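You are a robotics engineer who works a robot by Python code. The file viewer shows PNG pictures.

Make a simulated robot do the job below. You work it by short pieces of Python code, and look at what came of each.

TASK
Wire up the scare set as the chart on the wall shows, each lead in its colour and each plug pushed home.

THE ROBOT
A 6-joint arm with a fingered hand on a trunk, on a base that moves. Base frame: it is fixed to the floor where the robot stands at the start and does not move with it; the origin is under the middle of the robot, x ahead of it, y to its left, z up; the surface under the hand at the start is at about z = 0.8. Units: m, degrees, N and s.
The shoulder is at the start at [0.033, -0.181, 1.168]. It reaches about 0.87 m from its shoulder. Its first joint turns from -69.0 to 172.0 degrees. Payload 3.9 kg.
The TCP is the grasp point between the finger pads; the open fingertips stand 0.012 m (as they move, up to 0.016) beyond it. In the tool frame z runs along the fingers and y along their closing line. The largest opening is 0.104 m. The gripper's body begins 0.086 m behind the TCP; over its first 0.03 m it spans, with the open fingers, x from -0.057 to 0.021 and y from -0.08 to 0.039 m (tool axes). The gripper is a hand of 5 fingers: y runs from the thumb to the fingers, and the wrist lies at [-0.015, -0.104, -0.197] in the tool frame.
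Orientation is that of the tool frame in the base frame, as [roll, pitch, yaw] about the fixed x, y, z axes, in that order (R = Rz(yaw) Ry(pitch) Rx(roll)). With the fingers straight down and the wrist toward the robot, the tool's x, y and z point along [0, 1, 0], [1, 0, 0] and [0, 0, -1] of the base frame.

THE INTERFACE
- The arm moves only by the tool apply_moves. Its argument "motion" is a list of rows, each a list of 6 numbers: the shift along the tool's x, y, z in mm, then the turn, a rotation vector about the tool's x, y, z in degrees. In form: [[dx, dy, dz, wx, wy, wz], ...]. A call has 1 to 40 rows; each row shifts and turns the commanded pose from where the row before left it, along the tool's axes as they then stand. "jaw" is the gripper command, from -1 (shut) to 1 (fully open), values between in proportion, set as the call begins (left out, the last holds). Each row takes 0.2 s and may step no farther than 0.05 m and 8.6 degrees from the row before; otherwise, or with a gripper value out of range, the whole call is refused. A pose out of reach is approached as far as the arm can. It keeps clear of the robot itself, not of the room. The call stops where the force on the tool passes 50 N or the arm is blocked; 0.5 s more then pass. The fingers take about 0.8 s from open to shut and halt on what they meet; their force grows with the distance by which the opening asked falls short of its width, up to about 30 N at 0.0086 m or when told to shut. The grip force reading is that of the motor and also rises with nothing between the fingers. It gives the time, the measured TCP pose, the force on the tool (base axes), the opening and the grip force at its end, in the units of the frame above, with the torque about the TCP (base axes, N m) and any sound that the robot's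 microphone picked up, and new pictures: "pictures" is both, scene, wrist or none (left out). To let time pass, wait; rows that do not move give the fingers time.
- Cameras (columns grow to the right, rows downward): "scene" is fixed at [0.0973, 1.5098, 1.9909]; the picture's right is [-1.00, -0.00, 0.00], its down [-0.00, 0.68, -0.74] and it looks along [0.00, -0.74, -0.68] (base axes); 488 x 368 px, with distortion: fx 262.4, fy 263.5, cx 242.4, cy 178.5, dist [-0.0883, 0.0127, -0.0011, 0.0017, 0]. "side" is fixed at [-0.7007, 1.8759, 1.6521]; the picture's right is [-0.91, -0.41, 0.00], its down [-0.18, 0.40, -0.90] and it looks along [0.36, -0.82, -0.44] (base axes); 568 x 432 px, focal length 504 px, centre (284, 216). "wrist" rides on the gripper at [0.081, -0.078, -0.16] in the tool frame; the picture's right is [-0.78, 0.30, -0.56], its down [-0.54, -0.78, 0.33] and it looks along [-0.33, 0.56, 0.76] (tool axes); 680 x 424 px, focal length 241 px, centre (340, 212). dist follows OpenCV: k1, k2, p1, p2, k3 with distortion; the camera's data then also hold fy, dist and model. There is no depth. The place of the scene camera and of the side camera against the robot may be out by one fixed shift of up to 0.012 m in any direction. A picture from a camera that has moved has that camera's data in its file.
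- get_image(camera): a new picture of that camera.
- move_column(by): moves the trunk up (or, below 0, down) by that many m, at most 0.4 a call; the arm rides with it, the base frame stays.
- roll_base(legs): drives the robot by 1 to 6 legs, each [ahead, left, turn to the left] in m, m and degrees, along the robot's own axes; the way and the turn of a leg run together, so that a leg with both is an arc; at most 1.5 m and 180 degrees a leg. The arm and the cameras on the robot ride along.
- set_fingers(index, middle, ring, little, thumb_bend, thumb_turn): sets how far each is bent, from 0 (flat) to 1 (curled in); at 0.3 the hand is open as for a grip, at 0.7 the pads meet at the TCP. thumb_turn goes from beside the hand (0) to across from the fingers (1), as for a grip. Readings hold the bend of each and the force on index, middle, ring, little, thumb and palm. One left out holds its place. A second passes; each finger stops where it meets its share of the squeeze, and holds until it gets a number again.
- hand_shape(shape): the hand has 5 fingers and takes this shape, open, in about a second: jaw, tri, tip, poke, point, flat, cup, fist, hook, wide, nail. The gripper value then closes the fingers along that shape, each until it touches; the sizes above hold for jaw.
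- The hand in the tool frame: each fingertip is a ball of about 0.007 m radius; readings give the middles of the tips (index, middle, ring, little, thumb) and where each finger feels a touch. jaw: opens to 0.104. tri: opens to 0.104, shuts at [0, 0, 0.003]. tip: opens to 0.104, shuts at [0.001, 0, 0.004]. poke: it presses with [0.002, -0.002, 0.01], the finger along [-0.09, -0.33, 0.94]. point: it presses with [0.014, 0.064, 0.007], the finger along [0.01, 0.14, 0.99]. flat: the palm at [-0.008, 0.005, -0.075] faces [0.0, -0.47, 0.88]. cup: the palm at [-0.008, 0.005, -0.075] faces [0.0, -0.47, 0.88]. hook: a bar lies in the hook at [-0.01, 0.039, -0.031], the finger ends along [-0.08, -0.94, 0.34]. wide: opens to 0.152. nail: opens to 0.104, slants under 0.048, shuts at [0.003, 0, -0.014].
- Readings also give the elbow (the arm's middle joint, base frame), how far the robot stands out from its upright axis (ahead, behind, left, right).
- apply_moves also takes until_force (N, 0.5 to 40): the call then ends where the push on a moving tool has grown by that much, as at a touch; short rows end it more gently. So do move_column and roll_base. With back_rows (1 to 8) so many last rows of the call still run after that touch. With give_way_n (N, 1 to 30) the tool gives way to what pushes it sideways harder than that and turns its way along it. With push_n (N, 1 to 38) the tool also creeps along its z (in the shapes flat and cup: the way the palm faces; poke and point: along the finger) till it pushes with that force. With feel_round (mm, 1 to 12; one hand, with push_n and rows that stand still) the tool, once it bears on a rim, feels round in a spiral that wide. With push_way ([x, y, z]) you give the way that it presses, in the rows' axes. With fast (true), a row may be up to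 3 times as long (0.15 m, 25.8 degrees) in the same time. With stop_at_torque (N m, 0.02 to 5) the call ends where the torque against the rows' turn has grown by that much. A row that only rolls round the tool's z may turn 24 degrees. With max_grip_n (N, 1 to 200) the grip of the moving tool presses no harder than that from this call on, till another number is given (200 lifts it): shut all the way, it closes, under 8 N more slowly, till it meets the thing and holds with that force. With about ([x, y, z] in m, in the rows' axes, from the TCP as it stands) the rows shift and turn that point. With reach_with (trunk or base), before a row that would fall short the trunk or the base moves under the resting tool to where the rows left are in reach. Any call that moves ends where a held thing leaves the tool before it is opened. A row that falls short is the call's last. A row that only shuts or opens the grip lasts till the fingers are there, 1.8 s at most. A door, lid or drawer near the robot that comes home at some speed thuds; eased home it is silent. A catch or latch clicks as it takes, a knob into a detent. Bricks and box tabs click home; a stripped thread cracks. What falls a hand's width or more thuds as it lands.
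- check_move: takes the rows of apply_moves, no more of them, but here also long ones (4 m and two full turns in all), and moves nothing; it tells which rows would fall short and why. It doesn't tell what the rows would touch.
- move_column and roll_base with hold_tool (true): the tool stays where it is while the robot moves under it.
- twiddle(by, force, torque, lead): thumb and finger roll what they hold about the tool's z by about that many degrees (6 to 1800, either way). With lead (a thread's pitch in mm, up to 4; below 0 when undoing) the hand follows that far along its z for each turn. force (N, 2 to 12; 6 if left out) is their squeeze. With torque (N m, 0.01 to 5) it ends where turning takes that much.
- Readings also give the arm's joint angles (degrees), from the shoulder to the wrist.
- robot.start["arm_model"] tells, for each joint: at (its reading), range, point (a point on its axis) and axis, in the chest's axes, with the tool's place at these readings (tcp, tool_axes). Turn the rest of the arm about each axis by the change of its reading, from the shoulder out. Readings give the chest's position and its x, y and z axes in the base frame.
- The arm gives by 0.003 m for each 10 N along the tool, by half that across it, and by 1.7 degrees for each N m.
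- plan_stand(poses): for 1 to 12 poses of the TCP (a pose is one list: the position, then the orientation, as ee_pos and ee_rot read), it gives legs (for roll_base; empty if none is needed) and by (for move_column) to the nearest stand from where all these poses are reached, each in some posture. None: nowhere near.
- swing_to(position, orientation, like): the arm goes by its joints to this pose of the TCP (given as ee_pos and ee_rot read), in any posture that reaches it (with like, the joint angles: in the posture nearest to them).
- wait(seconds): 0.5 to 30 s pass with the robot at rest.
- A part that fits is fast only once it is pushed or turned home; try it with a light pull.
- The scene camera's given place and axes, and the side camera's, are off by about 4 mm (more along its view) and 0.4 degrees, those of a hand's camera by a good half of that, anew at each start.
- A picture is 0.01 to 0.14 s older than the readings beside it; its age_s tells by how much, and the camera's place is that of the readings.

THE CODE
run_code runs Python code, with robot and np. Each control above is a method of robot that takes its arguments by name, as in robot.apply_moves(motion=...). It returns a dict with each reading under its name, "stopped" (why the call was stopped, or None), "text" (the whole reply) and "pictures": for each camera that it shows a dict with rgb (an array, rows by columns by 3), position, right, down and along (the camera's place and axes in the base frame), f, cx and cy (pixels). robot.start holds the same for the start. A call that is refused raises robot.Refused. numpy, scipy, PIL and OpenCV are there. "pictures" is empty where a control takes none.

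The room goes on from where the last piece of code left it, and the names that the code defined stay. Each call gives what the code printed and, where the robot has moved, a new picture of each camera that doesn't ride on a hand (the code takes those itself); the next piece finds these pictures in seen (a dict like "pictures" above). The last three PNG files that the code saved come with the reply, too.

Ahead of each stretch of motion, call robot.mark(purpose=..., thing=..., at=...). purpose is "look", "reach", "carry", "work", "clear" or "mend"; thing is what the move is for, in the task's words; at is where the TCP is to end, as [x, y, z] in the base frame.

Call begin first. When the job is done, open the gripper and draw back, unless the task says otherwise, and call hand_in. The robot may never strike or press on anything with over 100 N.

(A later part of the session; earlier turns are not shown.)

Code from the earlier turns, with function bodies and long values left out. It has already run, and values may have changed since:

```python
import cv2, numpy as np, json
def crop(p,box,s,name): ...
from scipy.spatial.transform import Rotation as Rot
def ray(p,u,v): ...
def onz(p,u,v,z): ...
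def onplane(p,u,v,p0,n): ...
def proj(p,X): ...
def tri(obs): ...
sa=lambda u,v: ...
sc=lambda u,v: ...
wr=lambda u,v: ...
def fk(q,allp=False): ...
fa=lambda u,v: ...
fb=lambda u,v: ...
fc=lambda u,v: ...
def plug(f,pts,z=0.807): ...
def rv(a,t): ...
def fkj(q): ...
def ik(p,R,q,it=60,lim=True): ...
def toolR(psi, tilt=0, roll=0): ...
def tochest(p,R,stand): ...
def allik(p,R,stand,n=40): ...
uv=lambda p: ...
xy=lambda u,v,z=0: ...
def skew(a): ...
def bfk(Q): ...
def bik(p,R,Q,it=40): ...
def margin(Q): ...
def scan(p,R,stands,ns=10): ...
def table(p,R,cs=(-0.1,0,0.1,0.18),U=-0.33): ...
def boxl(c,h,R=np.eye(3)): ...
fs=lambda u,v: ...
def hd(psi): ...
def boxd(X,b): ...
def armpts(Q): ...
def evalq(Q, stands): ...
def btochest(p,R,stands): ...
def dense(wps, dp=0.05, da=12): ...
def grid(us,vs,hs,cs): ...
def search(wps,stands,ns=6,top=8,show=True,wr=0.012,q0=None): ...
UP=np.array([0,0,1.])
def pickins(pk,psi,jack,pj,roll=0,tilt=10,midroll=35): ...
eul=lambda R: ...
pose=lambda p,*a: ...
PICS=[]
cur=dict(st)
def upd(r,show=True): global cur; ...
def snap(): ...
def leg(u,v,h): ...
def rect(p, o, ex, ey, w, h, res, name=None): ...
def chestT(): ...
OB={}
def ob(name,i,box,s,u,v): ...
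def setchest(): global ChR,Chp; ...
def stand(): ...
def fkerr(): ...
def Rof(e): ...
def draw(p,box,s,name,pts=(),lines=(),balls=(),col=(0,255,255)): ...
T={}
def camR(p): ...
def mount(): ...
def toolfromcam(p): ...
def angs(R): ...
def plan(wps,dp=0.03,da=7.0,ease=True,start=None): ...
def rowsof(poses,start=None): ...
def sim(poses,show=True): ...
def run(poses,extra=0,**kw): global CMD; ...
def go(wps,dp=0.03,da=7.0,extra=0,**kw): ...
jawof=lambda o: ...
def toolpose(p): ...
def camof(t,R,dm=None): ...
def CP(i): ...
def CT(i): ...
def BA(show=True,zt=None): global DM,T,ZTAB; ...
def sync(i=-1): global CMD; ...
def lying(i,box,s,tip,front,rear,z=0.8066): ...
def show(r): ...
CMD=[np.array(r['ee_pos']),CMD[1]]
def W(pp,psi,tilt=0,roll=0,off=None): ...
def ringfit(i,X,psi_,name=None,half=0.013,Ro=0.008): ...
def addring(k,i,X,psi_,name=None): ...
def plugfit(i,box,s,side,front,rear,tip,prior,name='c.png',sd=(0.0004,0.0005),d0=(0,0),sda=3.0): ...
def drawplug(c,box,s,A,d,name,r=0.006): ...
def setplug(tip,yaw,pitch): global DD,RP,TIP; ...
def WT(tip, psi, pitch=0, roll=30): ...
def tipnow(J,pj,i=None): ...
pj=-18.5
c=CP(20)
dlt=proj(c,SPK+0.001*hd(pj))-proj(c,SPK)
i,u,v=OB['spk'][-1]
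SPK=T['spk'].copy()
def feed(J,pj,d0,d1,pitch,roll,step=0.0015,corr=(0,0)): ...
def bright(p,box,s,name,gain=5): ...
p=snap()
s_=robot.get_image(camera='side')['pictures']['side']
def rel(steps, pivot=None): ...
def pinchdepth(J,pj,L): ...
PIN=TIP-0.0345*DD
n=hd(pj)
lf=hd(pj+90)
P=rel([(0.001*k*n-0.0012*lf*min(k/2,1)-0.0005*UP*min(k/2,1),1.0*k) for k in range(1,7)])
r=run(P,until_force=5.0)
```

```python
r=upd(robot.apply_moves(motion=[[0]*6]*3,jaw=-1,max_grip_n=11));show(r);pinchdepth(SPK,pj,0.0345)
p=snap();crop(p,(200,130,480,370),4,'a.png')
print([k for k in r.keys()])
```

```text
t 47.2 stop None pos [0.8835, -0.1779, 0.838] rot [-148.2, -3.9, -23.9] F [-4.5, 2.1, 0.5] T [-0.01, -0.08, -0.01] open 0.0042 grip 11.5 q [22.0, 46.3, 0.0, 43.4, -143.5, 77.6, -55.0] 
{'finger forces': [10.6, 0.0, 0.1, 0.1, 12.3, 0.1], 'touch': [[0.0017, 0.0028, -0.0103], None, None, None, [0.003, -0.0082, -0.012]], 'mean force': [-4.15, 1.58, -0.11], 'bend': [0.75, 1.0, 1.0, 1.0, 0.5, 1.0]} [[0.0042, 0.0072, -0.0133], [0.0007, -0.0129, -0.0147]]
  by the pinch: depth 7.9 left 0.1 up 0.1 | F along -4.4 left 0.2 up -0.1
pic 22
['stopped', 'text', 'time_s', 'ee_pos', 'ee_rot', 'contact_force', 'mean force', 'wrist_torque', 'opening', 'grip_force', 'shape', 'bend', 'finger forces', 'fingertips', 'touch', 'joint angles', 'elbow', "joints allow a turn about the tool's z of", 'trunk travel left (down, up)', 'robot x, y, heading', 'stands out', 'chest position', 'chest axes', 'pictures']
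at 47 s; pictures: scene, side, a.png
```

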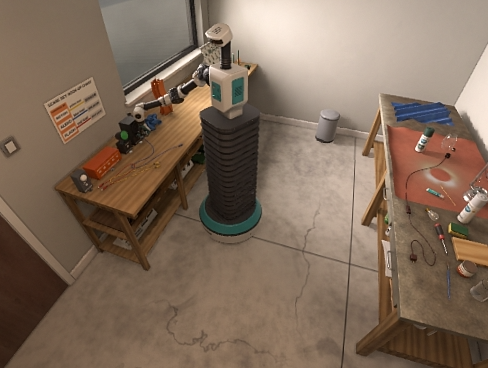

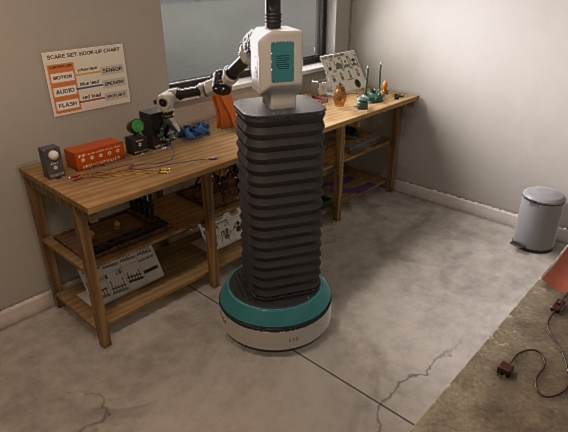

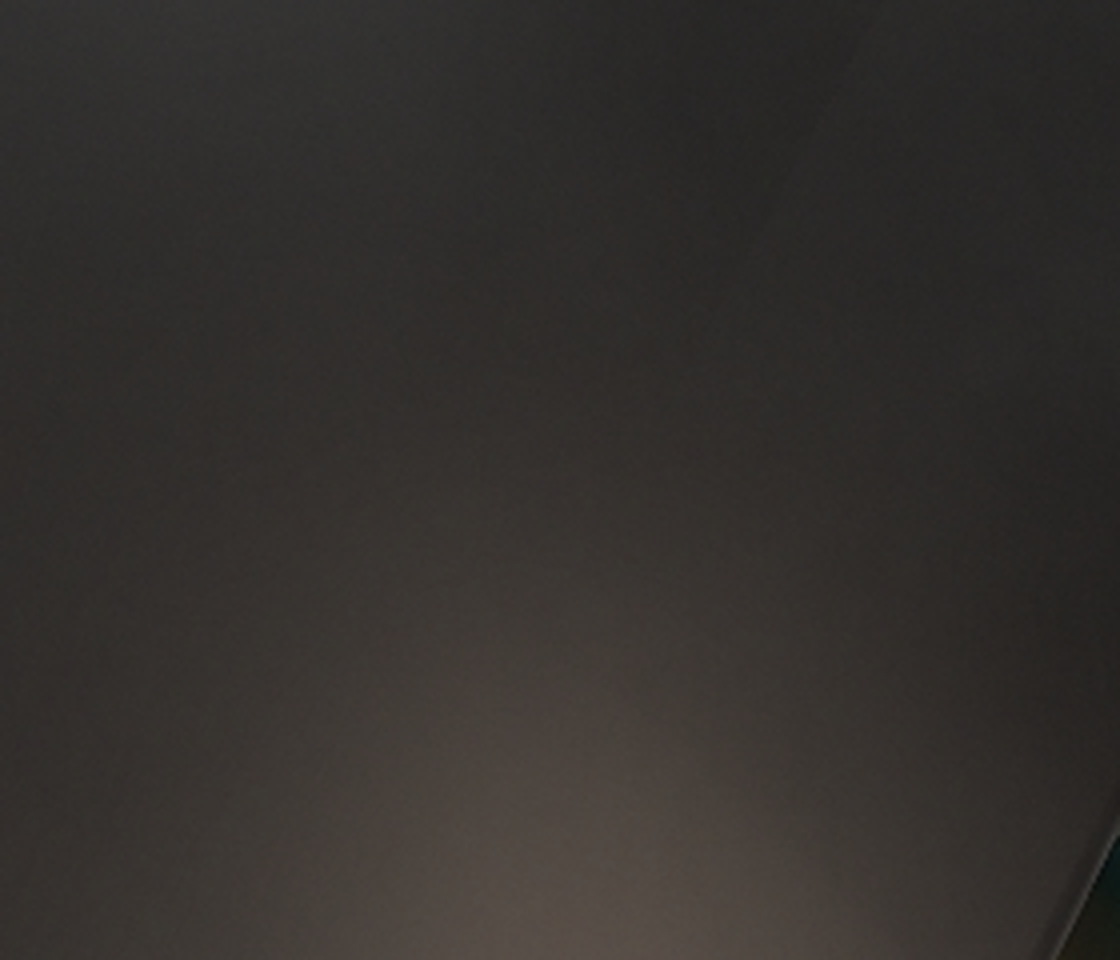

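```python
P=rel([(0.0012*k*n,0) for k in range(1,7)]);sim(P)
r=run(P,until_force=7.0);show(r);pinchdepth(SPK,pj,0.0345);print([l for l in r['text'].split('\n') if 'sound' in l or 'click' in l or 'hear' in l],list(r.keys()))
```

```text
rows 6 min margin,sv,room,own [19.0964  0.056   0.0095  0.1273] max step 3.6 end [  26.   46.   37. -145.   76.  -59.]
t 49.1 stop stopped in row 6: the force on the tool changed by as much as was asked; the commanded pose now lies on the row's line, as far along as the tool got pos [0.8875, -0.1791, 0.8369] rot [-148.2, -3.9, -23.9] F [-4.6, 2.7, 0.8] T [-0.03, -0.04, -0.01] open 0.004 grip 11.2 q [23.0, 46.1, 0.0, 42.0, -144.0, 77.2, -55.7] 
  meas-cmd mm [-6.5  1.1 -1. ] angs [-21.5   4.6  31.7] tips [[0.0042, 0.0072, -0.0133], [-0.0092, -0.0018, -0.057], [0.0007, -0.0129, -0.0147]] ff [11.6, 0.0, 0.1, 0.1, 14.0, 0.0]
{'finger forces': [11.6, 0.0, 0.1, 0.1, 14.0, 0.0], 'touch': [[0.002, 0.0038, -0.0104], None, None, None, [0.003, -0.0084, -0.0124]], 'mean force': None, 'bend': [0.75, 1.0, 1.0, 1.0, 0.5, 1.0]} [[0.0042, 0.0072, -0.0133], [0.0007, -0.0129, -0.0147]]
  by the pinch: depth 12.0 left 0.2 up -1.0 | F along -5.2 left 1.1 up 0.8
[] ['stopped', 'text', 'time_s', 'ee_pos', 'ee_rot', 'contact_force', 'wrist_torque', 'opening', 'grip_force', 'shape', 'bend', 'finger forces', 'fingertips', 'touch', 'joint angles', 'elbow', "joints allow a turn about the tool's z of", 'trunk travel left (down, up)', 'robot x, y, heading', 'stands out', 'chest position', 'chest axes', 'stopped in row 6', 'pictures']
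at 49 s; pictures: scene, side
```

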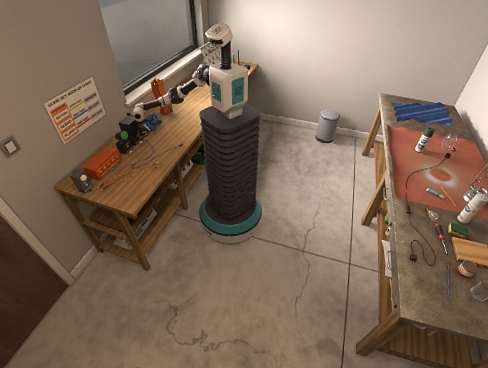

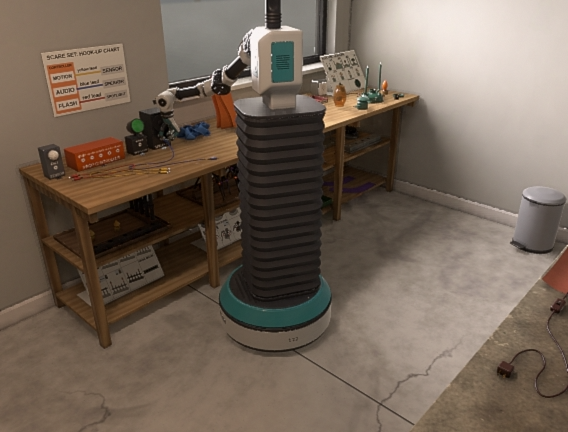

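```python
def press(F,rows=7,**kw):
    global CMD
    way=Rof(cur['ee_rot']).T@hd(pj)
    r=upd(robot.apply_moves(motion=[[0]*6]*rows,push_n=F,push_way=way.tolist(),**kw));show(r)
    print('  ',[l for l in r['text'].split('\n') if l.split(':')[0] not in('time_s','ee_pos','ee_rot','contact_force','mean force','wrist_torque','opening','grip_force','shape','bend','finger forces','fingertips','touch','joint angles','elbow','trunk travel left (down, up)','robot x, y, heading','stands out','chest position','chest axes') and not l.startswith('joints allow')])
    CMD=[np.array(r['ee_pos']),Rof(r['ee_rot'])];return r
r=press(14,7,jaw=-1,max_grip_n=15);pinchdepth(SPK,pj,0.0345)
```

```text
t 50.7 stop None pos [0.8898, -0.1799, 0.8378] rot [-148.2, -3.8, -23.9] F [-12.0, 4.9, 2.8] T [-0.08, -0.2, -0.05] open 0.004 grip 14.9 q [24.7, 45.8, 0.0, 39.4, -144.7, 76.6, -57.1] 
{'finger forces': [14.0, 0.1, 0.1, 0.0, 17.5, 0.1], 'touch': [[0.0018, 0.0028, -0.0115], None, None, None, [0.0015, -0.0079, -0.0124]], 'mean force': [-9.78, 4.24, 2.06], 'bend': [0.75, 1.0, 1.0, 1.0, 0.5, 1.0]} [[0.0042, 0.0072, -0.0133], [0.0003, -0.0127, -0.015]]
   []
  by the pinch: depth 14.5 left 0.2 up -0.1 | F along -10.6 left 0.9 up 2.1
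at 51 s; pictures: scene, side
```

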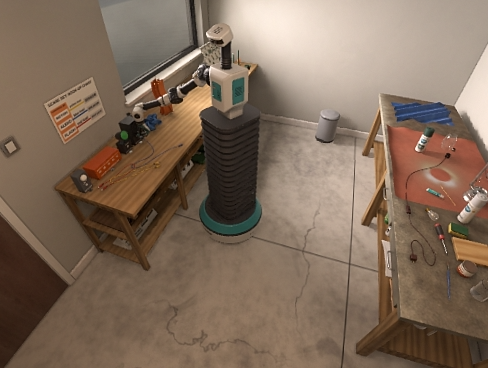

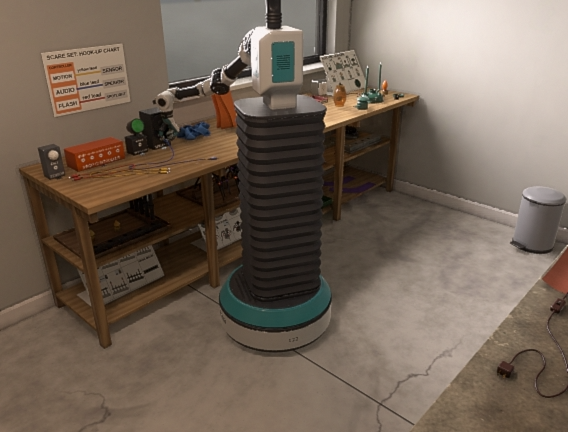

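```python
r=press(17,6);pinchdepth(SPK,pj,0.0345)
p=snap();pinchc=toolpose(p);print((pinchc[0]+pinchc[1]@PIN-SPK)@n+0.0345)
```

```text
t 52.1 stop None pos [0.8913, -0.1799, 0.837] rot [-148.2, -3.6, -23.9] F [-14.9, 6.5, 3.5] T [-0.13, -0.18, -0.04] open 0.0035 grip 14.8 q [25.7, 45.7, 0.0, 38.0, -145.1, 76.3, -57.8] 
{'finger forces': [14.2, 0.0, 0.0, 0.0, 17.4, 0.0], 'touch': [[0.0013, 0.0039, -0.0102], None, None, None, [0.0011, -0.0075, -0.0125]], 'mean force': [-14.06, 5.5, 2.82], 'bend': [0.75, 1.0, 1.0, 1.0, 0.5, 1.0]} [[0.0042, 0.0072, -0.0133], [0.0003, -0.0127, -0.015]]
   []
  by the pinch: depth 16.0 left 0.7 up -0.9 | F along -15.1 left 0.8 up 2.8
pic 23
0.016264632756938003
at 52 s; pictures: scene, side
```

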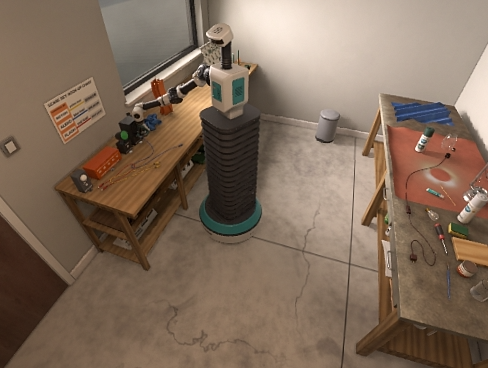

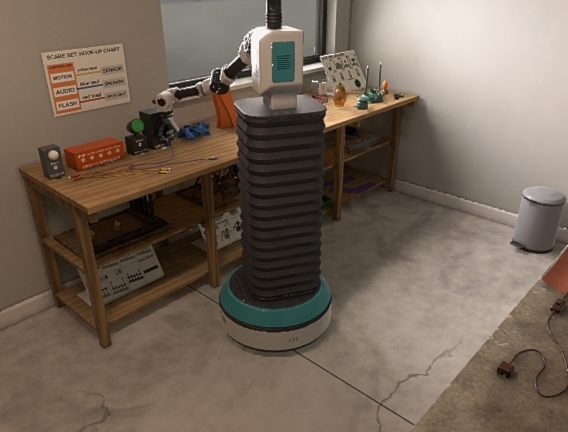

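```python
P=rel([(-0.0025*k*n,0) for k in range(1,5)])
r=run(P,extra=2);show(r);pinchdepth(SPK,pj,0.0345)
```

```text
t 53.7 stop None pos [0.8895, -0.179, 0.8391] rot [-148.2, -3.9, -23.7] F [2.7, 0.5, 2.1] T [-0.07, -0.04, 0.05] open 0.0036 grip 15.1 q [22.8, 46.3, 0.0, 42.5, -144.0, 77.4, -55.6] 
  meas-cmd mm [ 7.7 -2.3  2.1] angs [-21.3   4.6  31.7] tips [[0.0042, 0.0072, -0.0133], [-0.0092, -0.0018, -0.057], [0.0025, -0.0145, -0.0142]] ff [15.1, 0.0, 0.0, 0.0, 17.4, 0.0]
{'finger forces': [15.1, 0.0, 0.0, 0.0, 17.4, 0.0], 'touch': [[0.0008, 0.0015, -0.009], None, None, None, [0.004, -0.0084, -0.012]], 'mean force': [1.81, 1.37, 2.05], 'bend': [0.75, 1.0, 1.0, 1.0, 0.5, 1.0]} [[0.0042, 0.0072, -0.0133], [0.0025, -0.0145, -0.0142]]
  by the pinch: depth 13.9 left 1.0 up 1.2 | F along 1.3 left 1.9 up 2.0
at 54 s; pictures: scene, side
```

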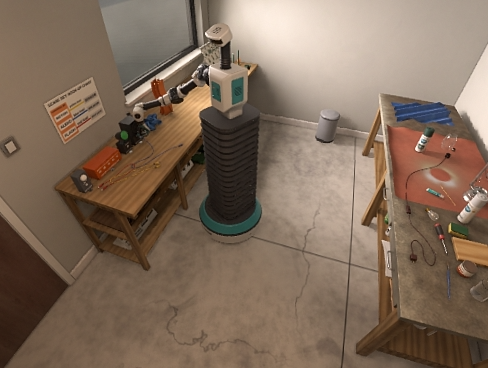

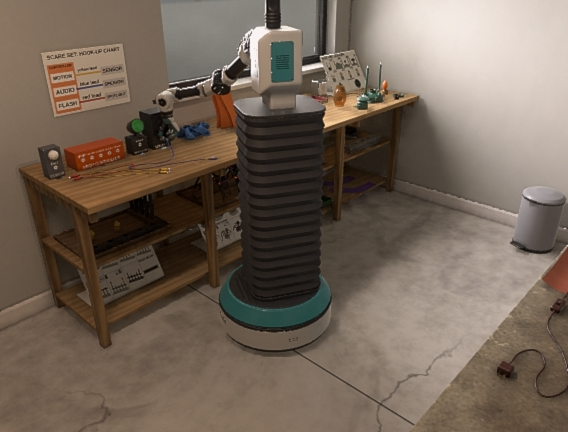

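```python
def release(J,pj,back=0.075,up=0.05,roll=28,op=0.026):
    global CMD
    CMD=[np.array(cur['ee_pos']),Rof(cur['ee_rot'])];p,R=CMD;n=hd(pj);a=angs(R)
    zt=R[:,2];w1=(p-0.022*zt-0.004*n,*a);w2=W(J-(0.0205+back)*n+up*UP+0.012*hd(pj-90),pj-4,2,roll)
    P=[(p,R)]*2+[(p-0.006*zt,R)]+plan([w1,w2],dp=0.02,start=(p-0.006*zt,R));sim(P)
    robot.mark(purpose='clear',thing='plug',at=w2[0].tolist())
    r=run(P,jaw=jawof(op));return r
r=release(SPK,pj,back=0.082)
p=snap();crop(p,(0,0,680,424),2,'a.png')
c=CP(-1);u,v=proj(c,SPK-0.014*n);box=(int(u-40),int(v-35),int(u+40),int(v+35));drawplug(c,box,13,SPK,n,'b.png');crop(p,box,13,'c.png');print(box)
```

```text
rows 10 min margin,sv,room,own [19.4269  0.0613  0.0155  0.1277] max step 6.6 end [   6.   54.   73. -133.   91.  -38.]
t 56.8 stop None pos [0.806, -0.1675, 0.8846] rot [-151.9, -1.7, -23.7] F [-0.2, -0.3, -0.8] T [0.0, -0.02, -0.01] open 0.0267 grip 0.0 q [4.4, 54.2, 0.0, 73.8, -132.7, 90.8, -37.2] 
  meas-cmd mm [-0.9 -1.6 -3.2] angs [-22.8   1.9  28.1] tips [[0.002, 0.0203, -0.0145], [-0.0091, -0.0032, -0.0473], [0.0021, -0.0208, -0.0154]] ff [0.1, 0.1, 0.1, 0.0, 0.0, 0.1]
pic 24
(178, 178, 258, 248)
at 57 s; pictures: scene, side, a.png, b.png, c.png
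```

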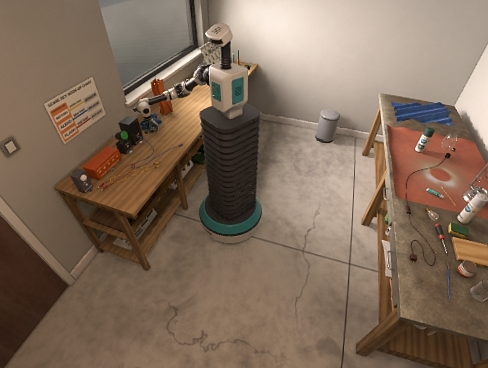

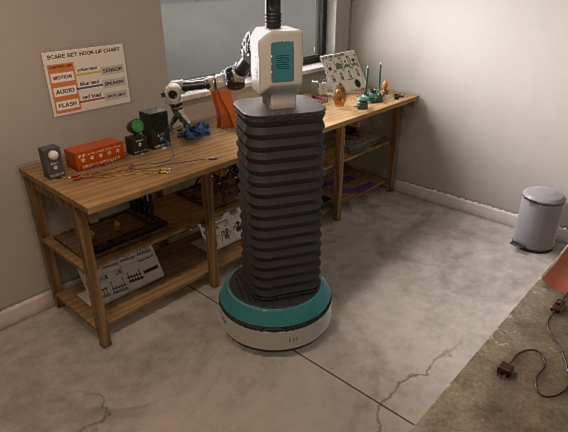

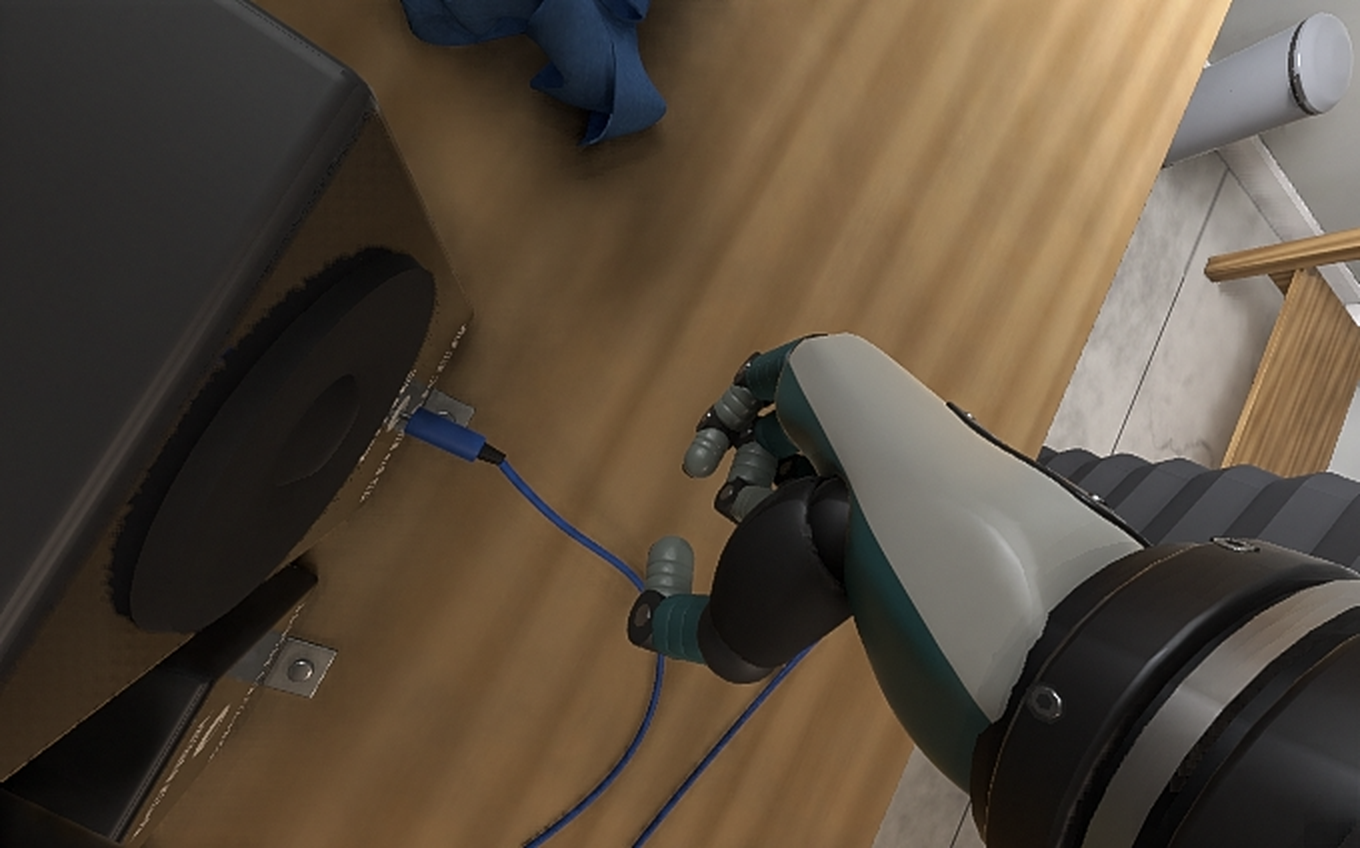

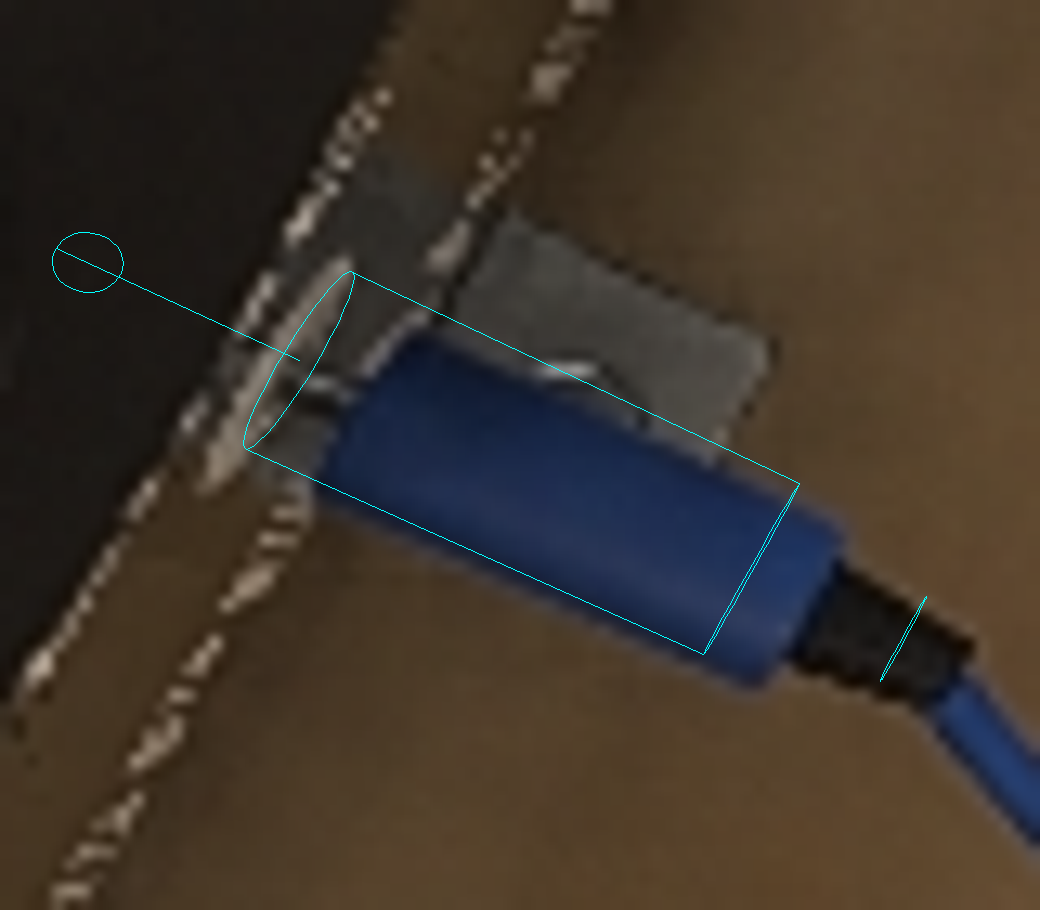

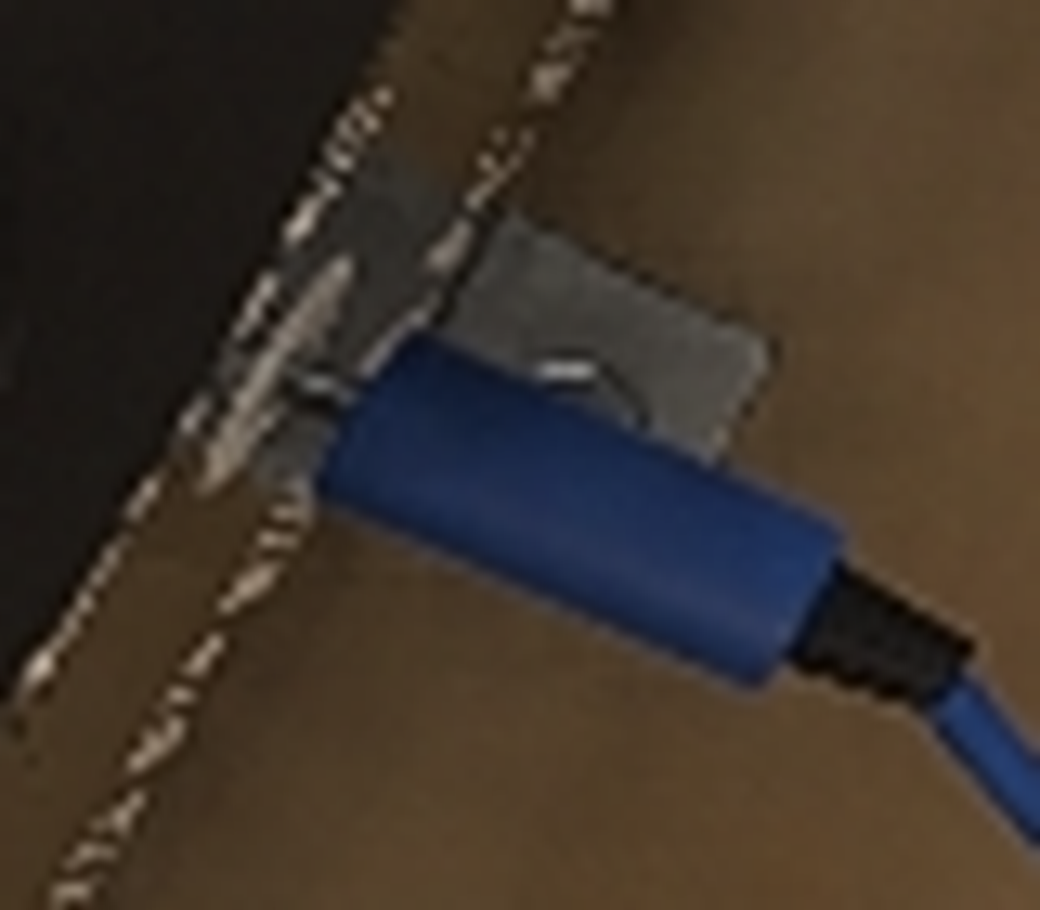

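```python
ob('spk',24,(178,178),13,286,380);ob('tabA',24,(178,178),13,778,345)
BA(show=['spk','tabA'],zt=(0.7999,0.0005));SPK=T['spk'].copy()
def seat(i,box,s,J,pj,front,rear):
    c=CP(i);X=[onz(c,box[0]+u/s,box[1]+v/s,J[2]) for u,v in(front,rear)]
    print('front gap %.1f left %.1f | rear gap %.1f left %.1f'%(-(X[0]-J)@hd(pj)*1e3,(X[0]-J)@hd(pj+90)*1e3,-(X[1]-J)@hd(pj)*1e3-28,(X[1]-J)@hd(pj+90)*1e3));return X
X=seat(24,(178,178),13,SPK,pj,(368,418),(803,612))
print(PICS[24]['pose'][0]-CMD[0],toolfromcam(PICS[24])[0]-CMD[0])
```

```text
cost 19.3 n 83 mount mm [ 0.4 -1.8  1.6] deg [-0.16  0.11  0.01] sd [0.5 0.6 0.9] table 0.8001 0.4
spk [ 0.9096 -0.1902  0.8505] [0.5 0.5 1. ] [(0, 0.0, -0.2), (1, 0.2, 0.2), (2, -0.1, -0.0), (18, 0.0, -0.1), (19, 0.1, 0.3), (20, -0.3, 0.1), (24, 0.1, -0.3)]
tabA [ 0.886  -0.1944  0.8002] [0.5 0.4 1.5] [(18, -0.0, 0.0), (19, -0.0, -0.1), (24, 0.0, 0.1)]
front gap 4.9 left 0.3 | rear gap 4.0 left 0.0
[-0.0023 -0.0023 -0.0028] [-0.0032 -0.0018 -0.0022]
at 57 s; pictures: none, as the robot has not moved
```

```python
sync(24)
PC=np.array([0.0025,-0.0005,-0.0145])
tg=W(SPK-0.0385*n,pj,0,30,PC)
robot.mark(purpose='mend',thing='blue plug in the speaker jack',at=tg[0].tolist())
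Rt=toolR(pj,0,30)
r=go([(tg[0]-0.028*Rt[:,2]-0.006*n,pj,0,30),tg],dp=0.014,extra=2);show(r)
def pinchrel(J,pj,i=None,pc=None):
    pc=PC if pc is None else pc
    t,R=(np.array(cur['ee_pos']),Rof(cur['ee_rot'])) if i is None else toolpose(PICS[i]);e=t+R@pc-J;F=np.array(cur.get('mean force',None) or cur['contact_force'])
    print('  pinch: out %.1f left %.1f up %.1f | F along %.1f left %.1f up %.1f'%(-e@hd(pj)*1e3,e@hd(pj+90)*1e3,e[2]*1e3,F@hd(pj),F@hd(pj+90),F[2]));return e
p=snap();pinchrel(SPK,pj);e=pinchrel(SPK,pj,-1);crop(p,(220,150,460,350),5,'a.png')
```

```text
rows 8 min margin,sv,room,own [18.9025  0.0606  0.0204  0.1265] max step 5.4 end [  25.   45.   40. -145.   81.  -62.]
t 59.1 stop None pos [0.8733, -0.1693, 0.8392] rot [-149.9, 0.4, -18.2] F [0.5, -0.3, -0.1] T [0.04, 0.02, 0.04] open 0.0267 grip 0.1 q [24.1, 45.6, 0.0, 41.9, -144.5, 81.7, -61.5] 
  meas-cmd mm [0.4 1.5 1.5] angs [-18.4  -0.5  30.1] tips [[0.002, 0.0203, -0.0145], [-0.0091, -0.0032, -0.0473], [0.0021, -0.0208, -0.0154]] ff [0.0, 0.1, 0.0, 0.0, 0.1, 0.1]
{'finger forces': [0.0, 0.1, 0.0, 0.0, 0.1, 0.1], 'touch': None, 'mean force': [0.18, -0.07, -0.05], 'bend': [0.71, 0.93, 0.95, 0.96, 0.5, 1.0]} [[0.002, 0.0203, -0.0145], [0.0021, -0.0208, -0.0154]]
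pic 25
  pinch: out 38.4 left 1.5 up 1.5 | F along 0.2 left -0.0 up -0.1
  pinch: out 38.6 left -0.0 up 1.2 | F along 0.2 left -0.0 up -0.1
at 59 s; pictures: scene, side, a.png
```

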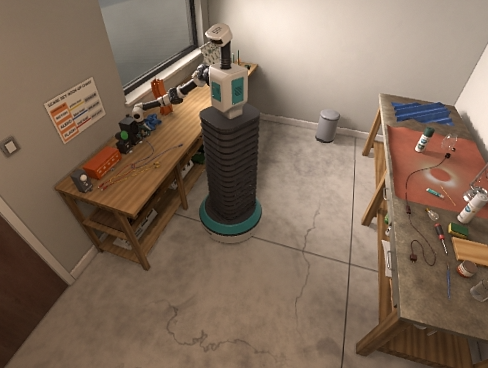

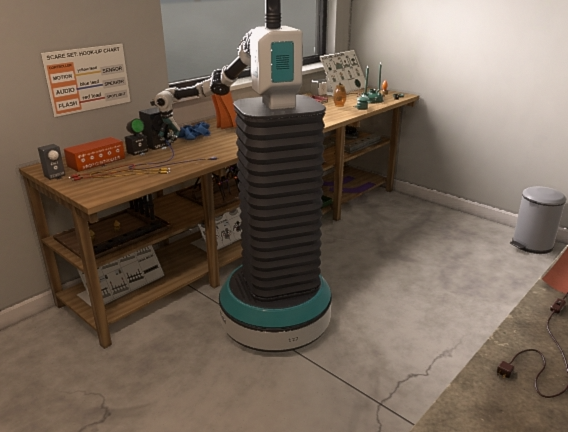

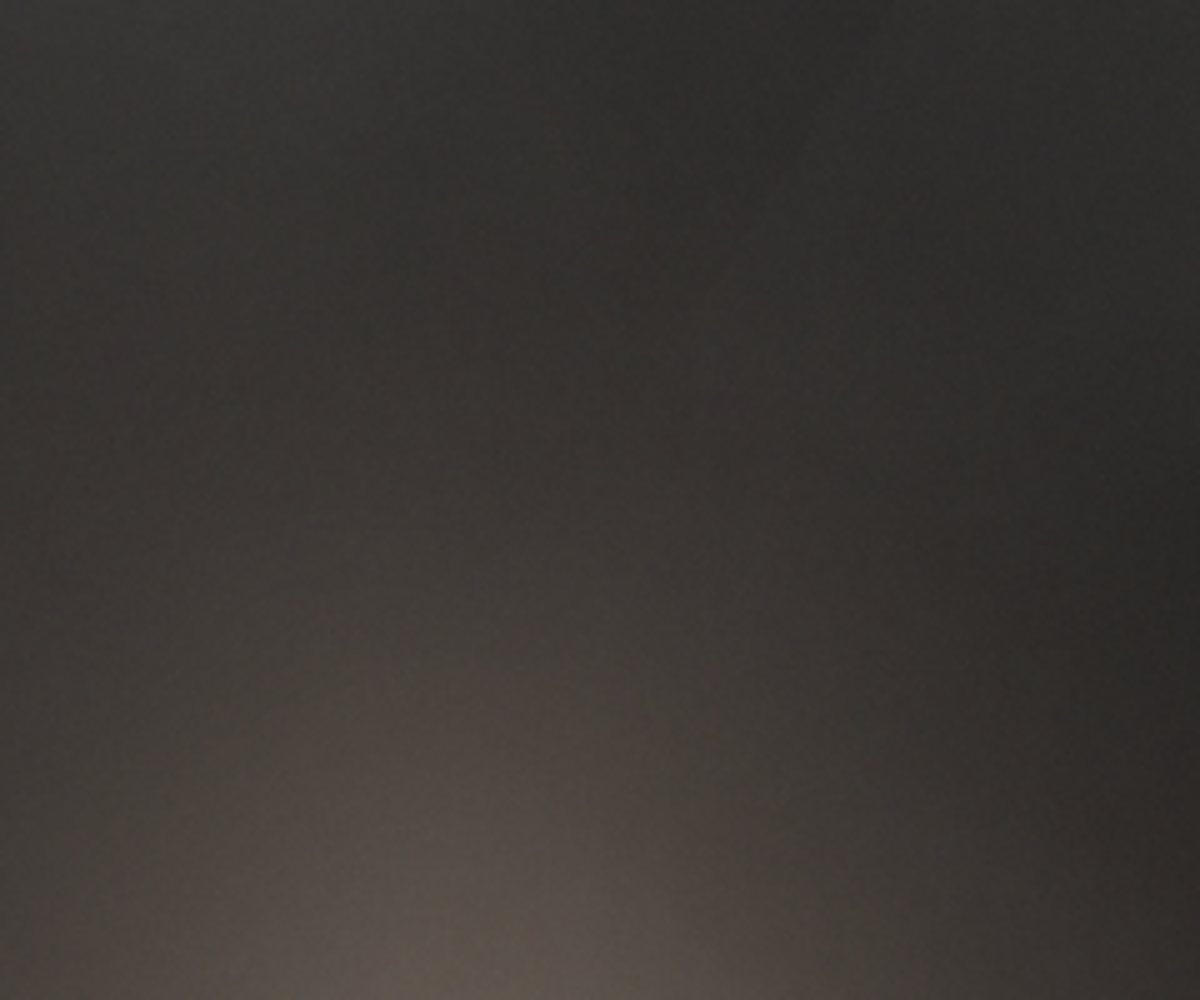

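```python
r=run([(CMD[0]-0.0015*UP-0.0005*lf,CMD[1])],extra=6,jaw=-1,max_grip_n=6);show(r);pinchrel(SPK,pj)
```

```text
t 60.9 stop None pos [0.8732, -0.1709, 0.8361] rot [-149.9, 0.3, -18.4] F [-0.2, -0.1, 0.4] T [0.0, -0.03, -0.04] open 0.0023 grip 5.8 q [24.3, 45.5, 0.0, 41.5, -144.6, 81.4, -61.6] 
  meas-cmd mm [ 0.5  0.3 -0.1] angs [-18.6  -0.3  30.1] tips [[0.004, 0.0064, -0.0134], [-0.0071, -0.0029, -0.0519], [0.0038, -0.012, -0.0159]] ff [5.0, 0.0, 0.1, 0.0, 3.3, 0.0]
{'finger forces': [5.0, 0.0, 0.1, 0.0, 3.3, 0.0], 'touch': [[0.0054, 0.0007, -0.014], None, None, None, [0.0032, -0.0057, -0.015]], 'mean force': [-0.42, 0.21, -0.09], 'bend': [0.76, 0.96, 0.98, 0.99, 0.5, 1.0]} [[0.004, 0.0064, -0.0134], [0.0038, -0.012, -0.0159]]
  pinch: out 38.1 left -0.0 up -1.6 | F along -0.5 left 0.1 up -0.1
at 61 s; pictures: scene, side
```

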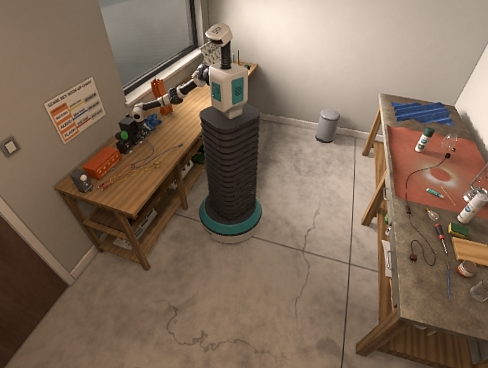

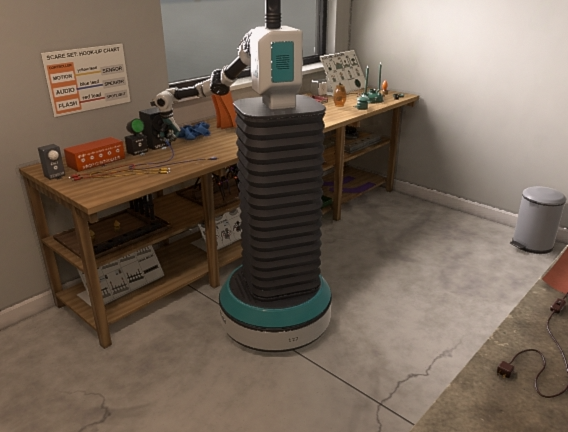

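```python
robot.mark(purpose='work',thing='blue plug into the speaker jack',at=(CMD[0]+0.005*n).tolist())
def notes(r):
    L=[l for l in r['text'].split('\n') if l.split(':')[0] not in('time_s','ee_pos','ee_rot','contact_force','mean force','wrist_torque','opening','grip_force','shape','bend','finger forces','fingertips','touch','joint angles','elbow','trunk travel left (down, up)','robot x, y, heading','stands out','chest position','chest axes') and not l.startswith('joints allow')]
    if L:print('  NOTE',L)
    return L
def step(d,k=3,extra=2,side=(0,0),**kw):
    n=hd(pj);v=d*n+side[0]*1e-3*hd(pj+90)+side[1]*1e-3*UP
    r=run([(CMD[0]+v*j/k,CMD[1]) for j in range(1,k+1)],extra=extra,**kw);print('  touch',r.get('touch'));notes(r);return r
r=step(0.006,jaw=-1,max_grip_n=12);pinchrel(SPK,pj)
```

```text
t 62.0 stop None pos [0.8747, -0.1709, 0.8364] rot [-149.8, 0.5, -18.5] F [-11.7, 1.7, 0.4] T [-0.03, -0.06, -0.11] open 0.0001 grip 12.0 q [25.7, 45.2, 0.0, 39.2, -145.2, 80.8, -62.6] 
  meas-cmd mm [-3.7  2.2  0.2] angs [-18.8  -0.6  30.2] tips [[0.004, 0.0064, -0.0134], [-0.0087, -0.002, -0.0587], [0.002, -0.0108, -0.0163]] ff [14.4, 0.0, 0.0, 0.1, 8.1, 0.0]
  touch [[0.0062, 0.003, -0.0129], None, None, None, [0.0026, -0.0049, -0.0152]]
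  pinch: out 36.6 left 0.4 up -1.4 | F along -9.0 left -1.9 up -0.0
at 62 s; pictures: scene, side
```

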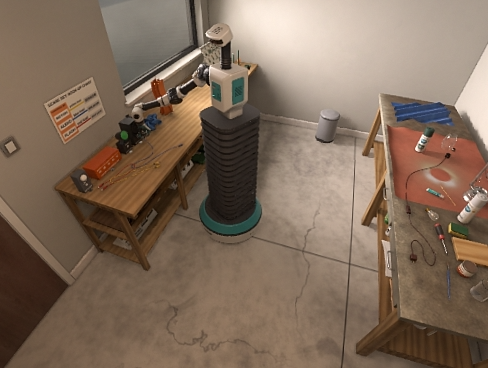

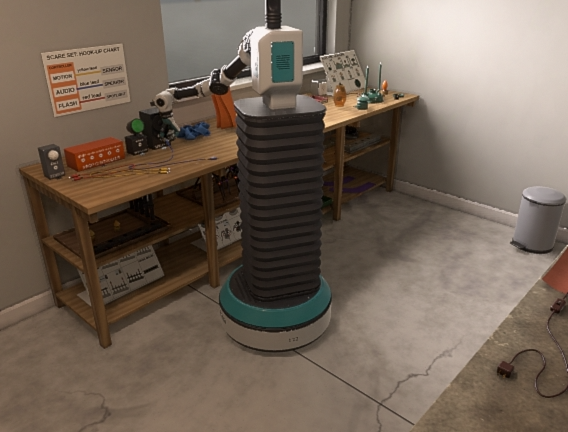

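```python
r=step(0.0045,side=(-1.2,0));pinchrel(SPK,pj);print(np.array(r['contact_force'])@n,np.array(r['contact_force'])@lf)
```

```text
t 63.1 stop None pos [0.8788, -0.1724, 0.8353] rot [-149.9, 0.5, -18.5] F [-11.9, 2.5, 0.1] T [-0.03, -0.11, -0.11] open 0.0004 grip 11.6 q [27.2, 45.0, 0.0, 36.8, -146.0, 80.1, -63.9] 
  meas-cmd mm [-3.5  3.3 -0.9] angs [-18.8  -0.6  30.1] tips [[0.004, 0.0064, -0.0134], [-0.0087, -0.002, -0.0587], [0.0014, -0.0103, -0.016]] ff [14.5, 0.0, 0.1, 0.0, 8.5, 0.0]
  touch [[0.0058, 0.0022, -0.0132], None, None, None, [0.0025, -0.0049, -0.0144]]
  NOTE ['heard: snap']
  pinch: out 32.2 left 0.3 up -2.4 | F along -11.5 left -1.6 up -0.2
-12.078313137966502 -1.4051162732050975
at 63 s; pictures: scene, side
```

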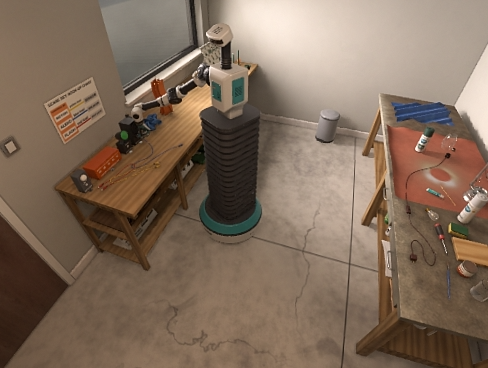

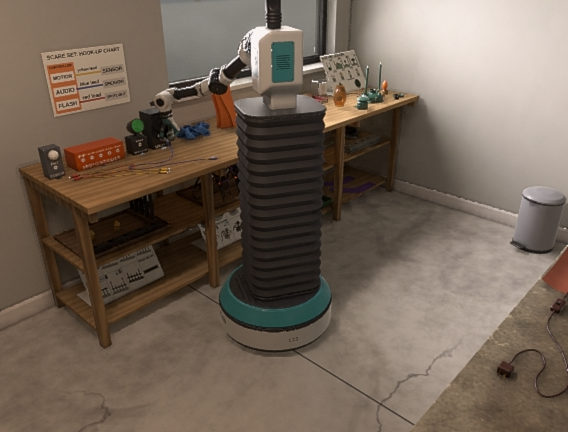

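```python
r=step(-0.0075);pinchrel(SPK,pj);Fp=np.array(r['mean force'])@n;print(Fp)
```

```text
t 64.2 stop None pos [0.8779, -0.1734, 0.8362] rot [-149.8, 0.3, -18.4] F [0.9, -0.9, -0.3] T [0.02, 0.03, 0.01] open 0.0004 grip 11.9 q [25.1, 45.5, 0.0, 40.2, -144.9, 81.0, -62.3] 
  meas-cmd mm [ 2.7 -0.1 -0. ] angs [-18.6  -0.3  30.2] tips [[0.0048, 0.0059, -0.0133], [-0.0087, -0.002, -0.0587], [0.003, -0.0109, -0.0158]] ff [11.0, 0.1, 0.1, 0.0, 8.5, 0.1]
  touch [[0.005, 0.002, -0.0128], None, None, None, [0.003, -0.005, -0.0152]]
  pinch: out 32.8 left -0.9 up -1.5 | F along 0.7 left -0.9 up 0.1
0.7378478206801431
at 64 s; pictures: scene, side
```

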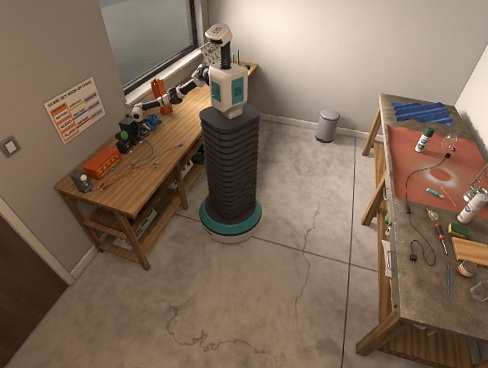

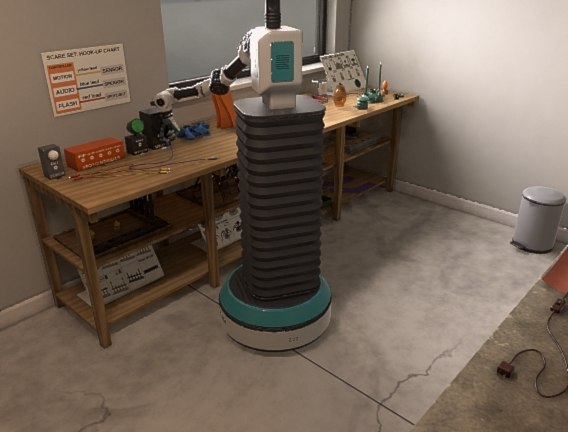

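```python
r=step(-0.0012,k=1);e=pinchrel(SPK,pj)
if -e@n<0.0352:
    r=release(SPK,pj,back=0.085)
    p=snap();crop(p,(0,0,680,424),2,'a.png')
    c=CP(-1);u,v=proj(c,SPK-0.014*n);box=(int(u-40),int(v-35),int(u+40),int(v+35));crop(p,box,13,'c.png');print(box)
```

```text
t 64.9 stop None pos [0.8753, -0.1708, 0.8365] rot [-149.9, 0.4, -18.2] F [3.8, -1.3, 1.1] T [0.05, 0.05, 0.0] open 0.0004 grip 11.6 q [24.8, 45.6, 0.0, 40.8, -144.8, 81.3, -62.1] 
  meas-cmd mm [1.3 2.1 0.3] angs [-18.4  -0.5  30.1] tips [[0.0047, 0.005, -0.013], [-0.0087, -0.002, -0.0587], [0.003, -0.0109, -0.0158]] ff [10.6, 0.0, 0.0, 0.1, 8.7, 0.1]
  touch [[0.0055, 0.0011, -0.0136], None, None, None, [0.003, -0.0043, -0.0149]]
  pinch: out 36.0 left 0.7 up -1.2 | F along 4.1 left -1.0 up -0.1
at 65 s; pictures: scene, side
```

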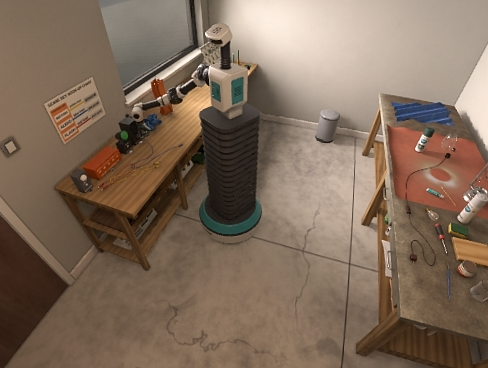

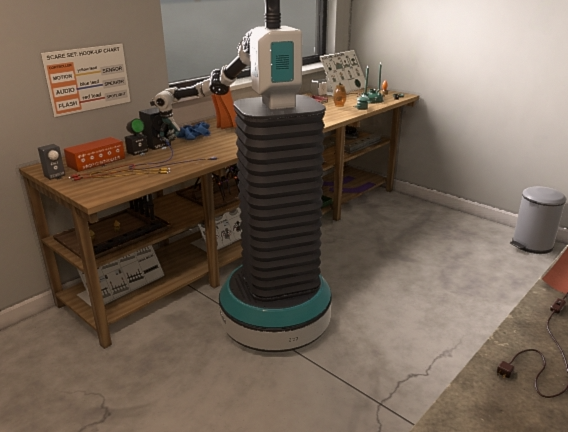

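```python
r=release(SPK,pj,back=0.085)
p=snap();crop(p,(0,0,680,424),2,'a.png')
c=CP(-1);u,v=proj(c,SPK-0.014*n);box=(int(u-40),int(v-35),int(u+40),int(v+35));crop(p,box,13,'c.png');print(box)
```

```text
rows 9 min margin,sv,room,own [18.3592  0.0572  0.0167  0.1259] max step 7.5 end [   5.   54.   73. -133.   91.  -38.]
t 68.3 stop None pos [0.804, -0.1641, 0.8874] rot [-151.8, -1.9, -23.6] F [-0.2, 0.2, -0.2] T [-0.01, 0.01, 0.02] open 0.0271 grip 0.2 q [4.4, 54.1, 0.0, 74.7, -132.8, 91.3, -36.4] 
  meas-cmd mm [-0.2  0.5 -0.4] angs [-22.6   2.2  28.2] tips [[0.0014, 0.0212, -0.0134], [-0.0072, -0.0044, -0.0468], [0.0021, -0.0207, -0.0157]] ff [0.1, 0.0, 0.0, 0.1, 0.0, 0.0]
pic 26
(177, 175, 257, 245)
at 68 s; pictures: scene, side, a.png, c.png
```

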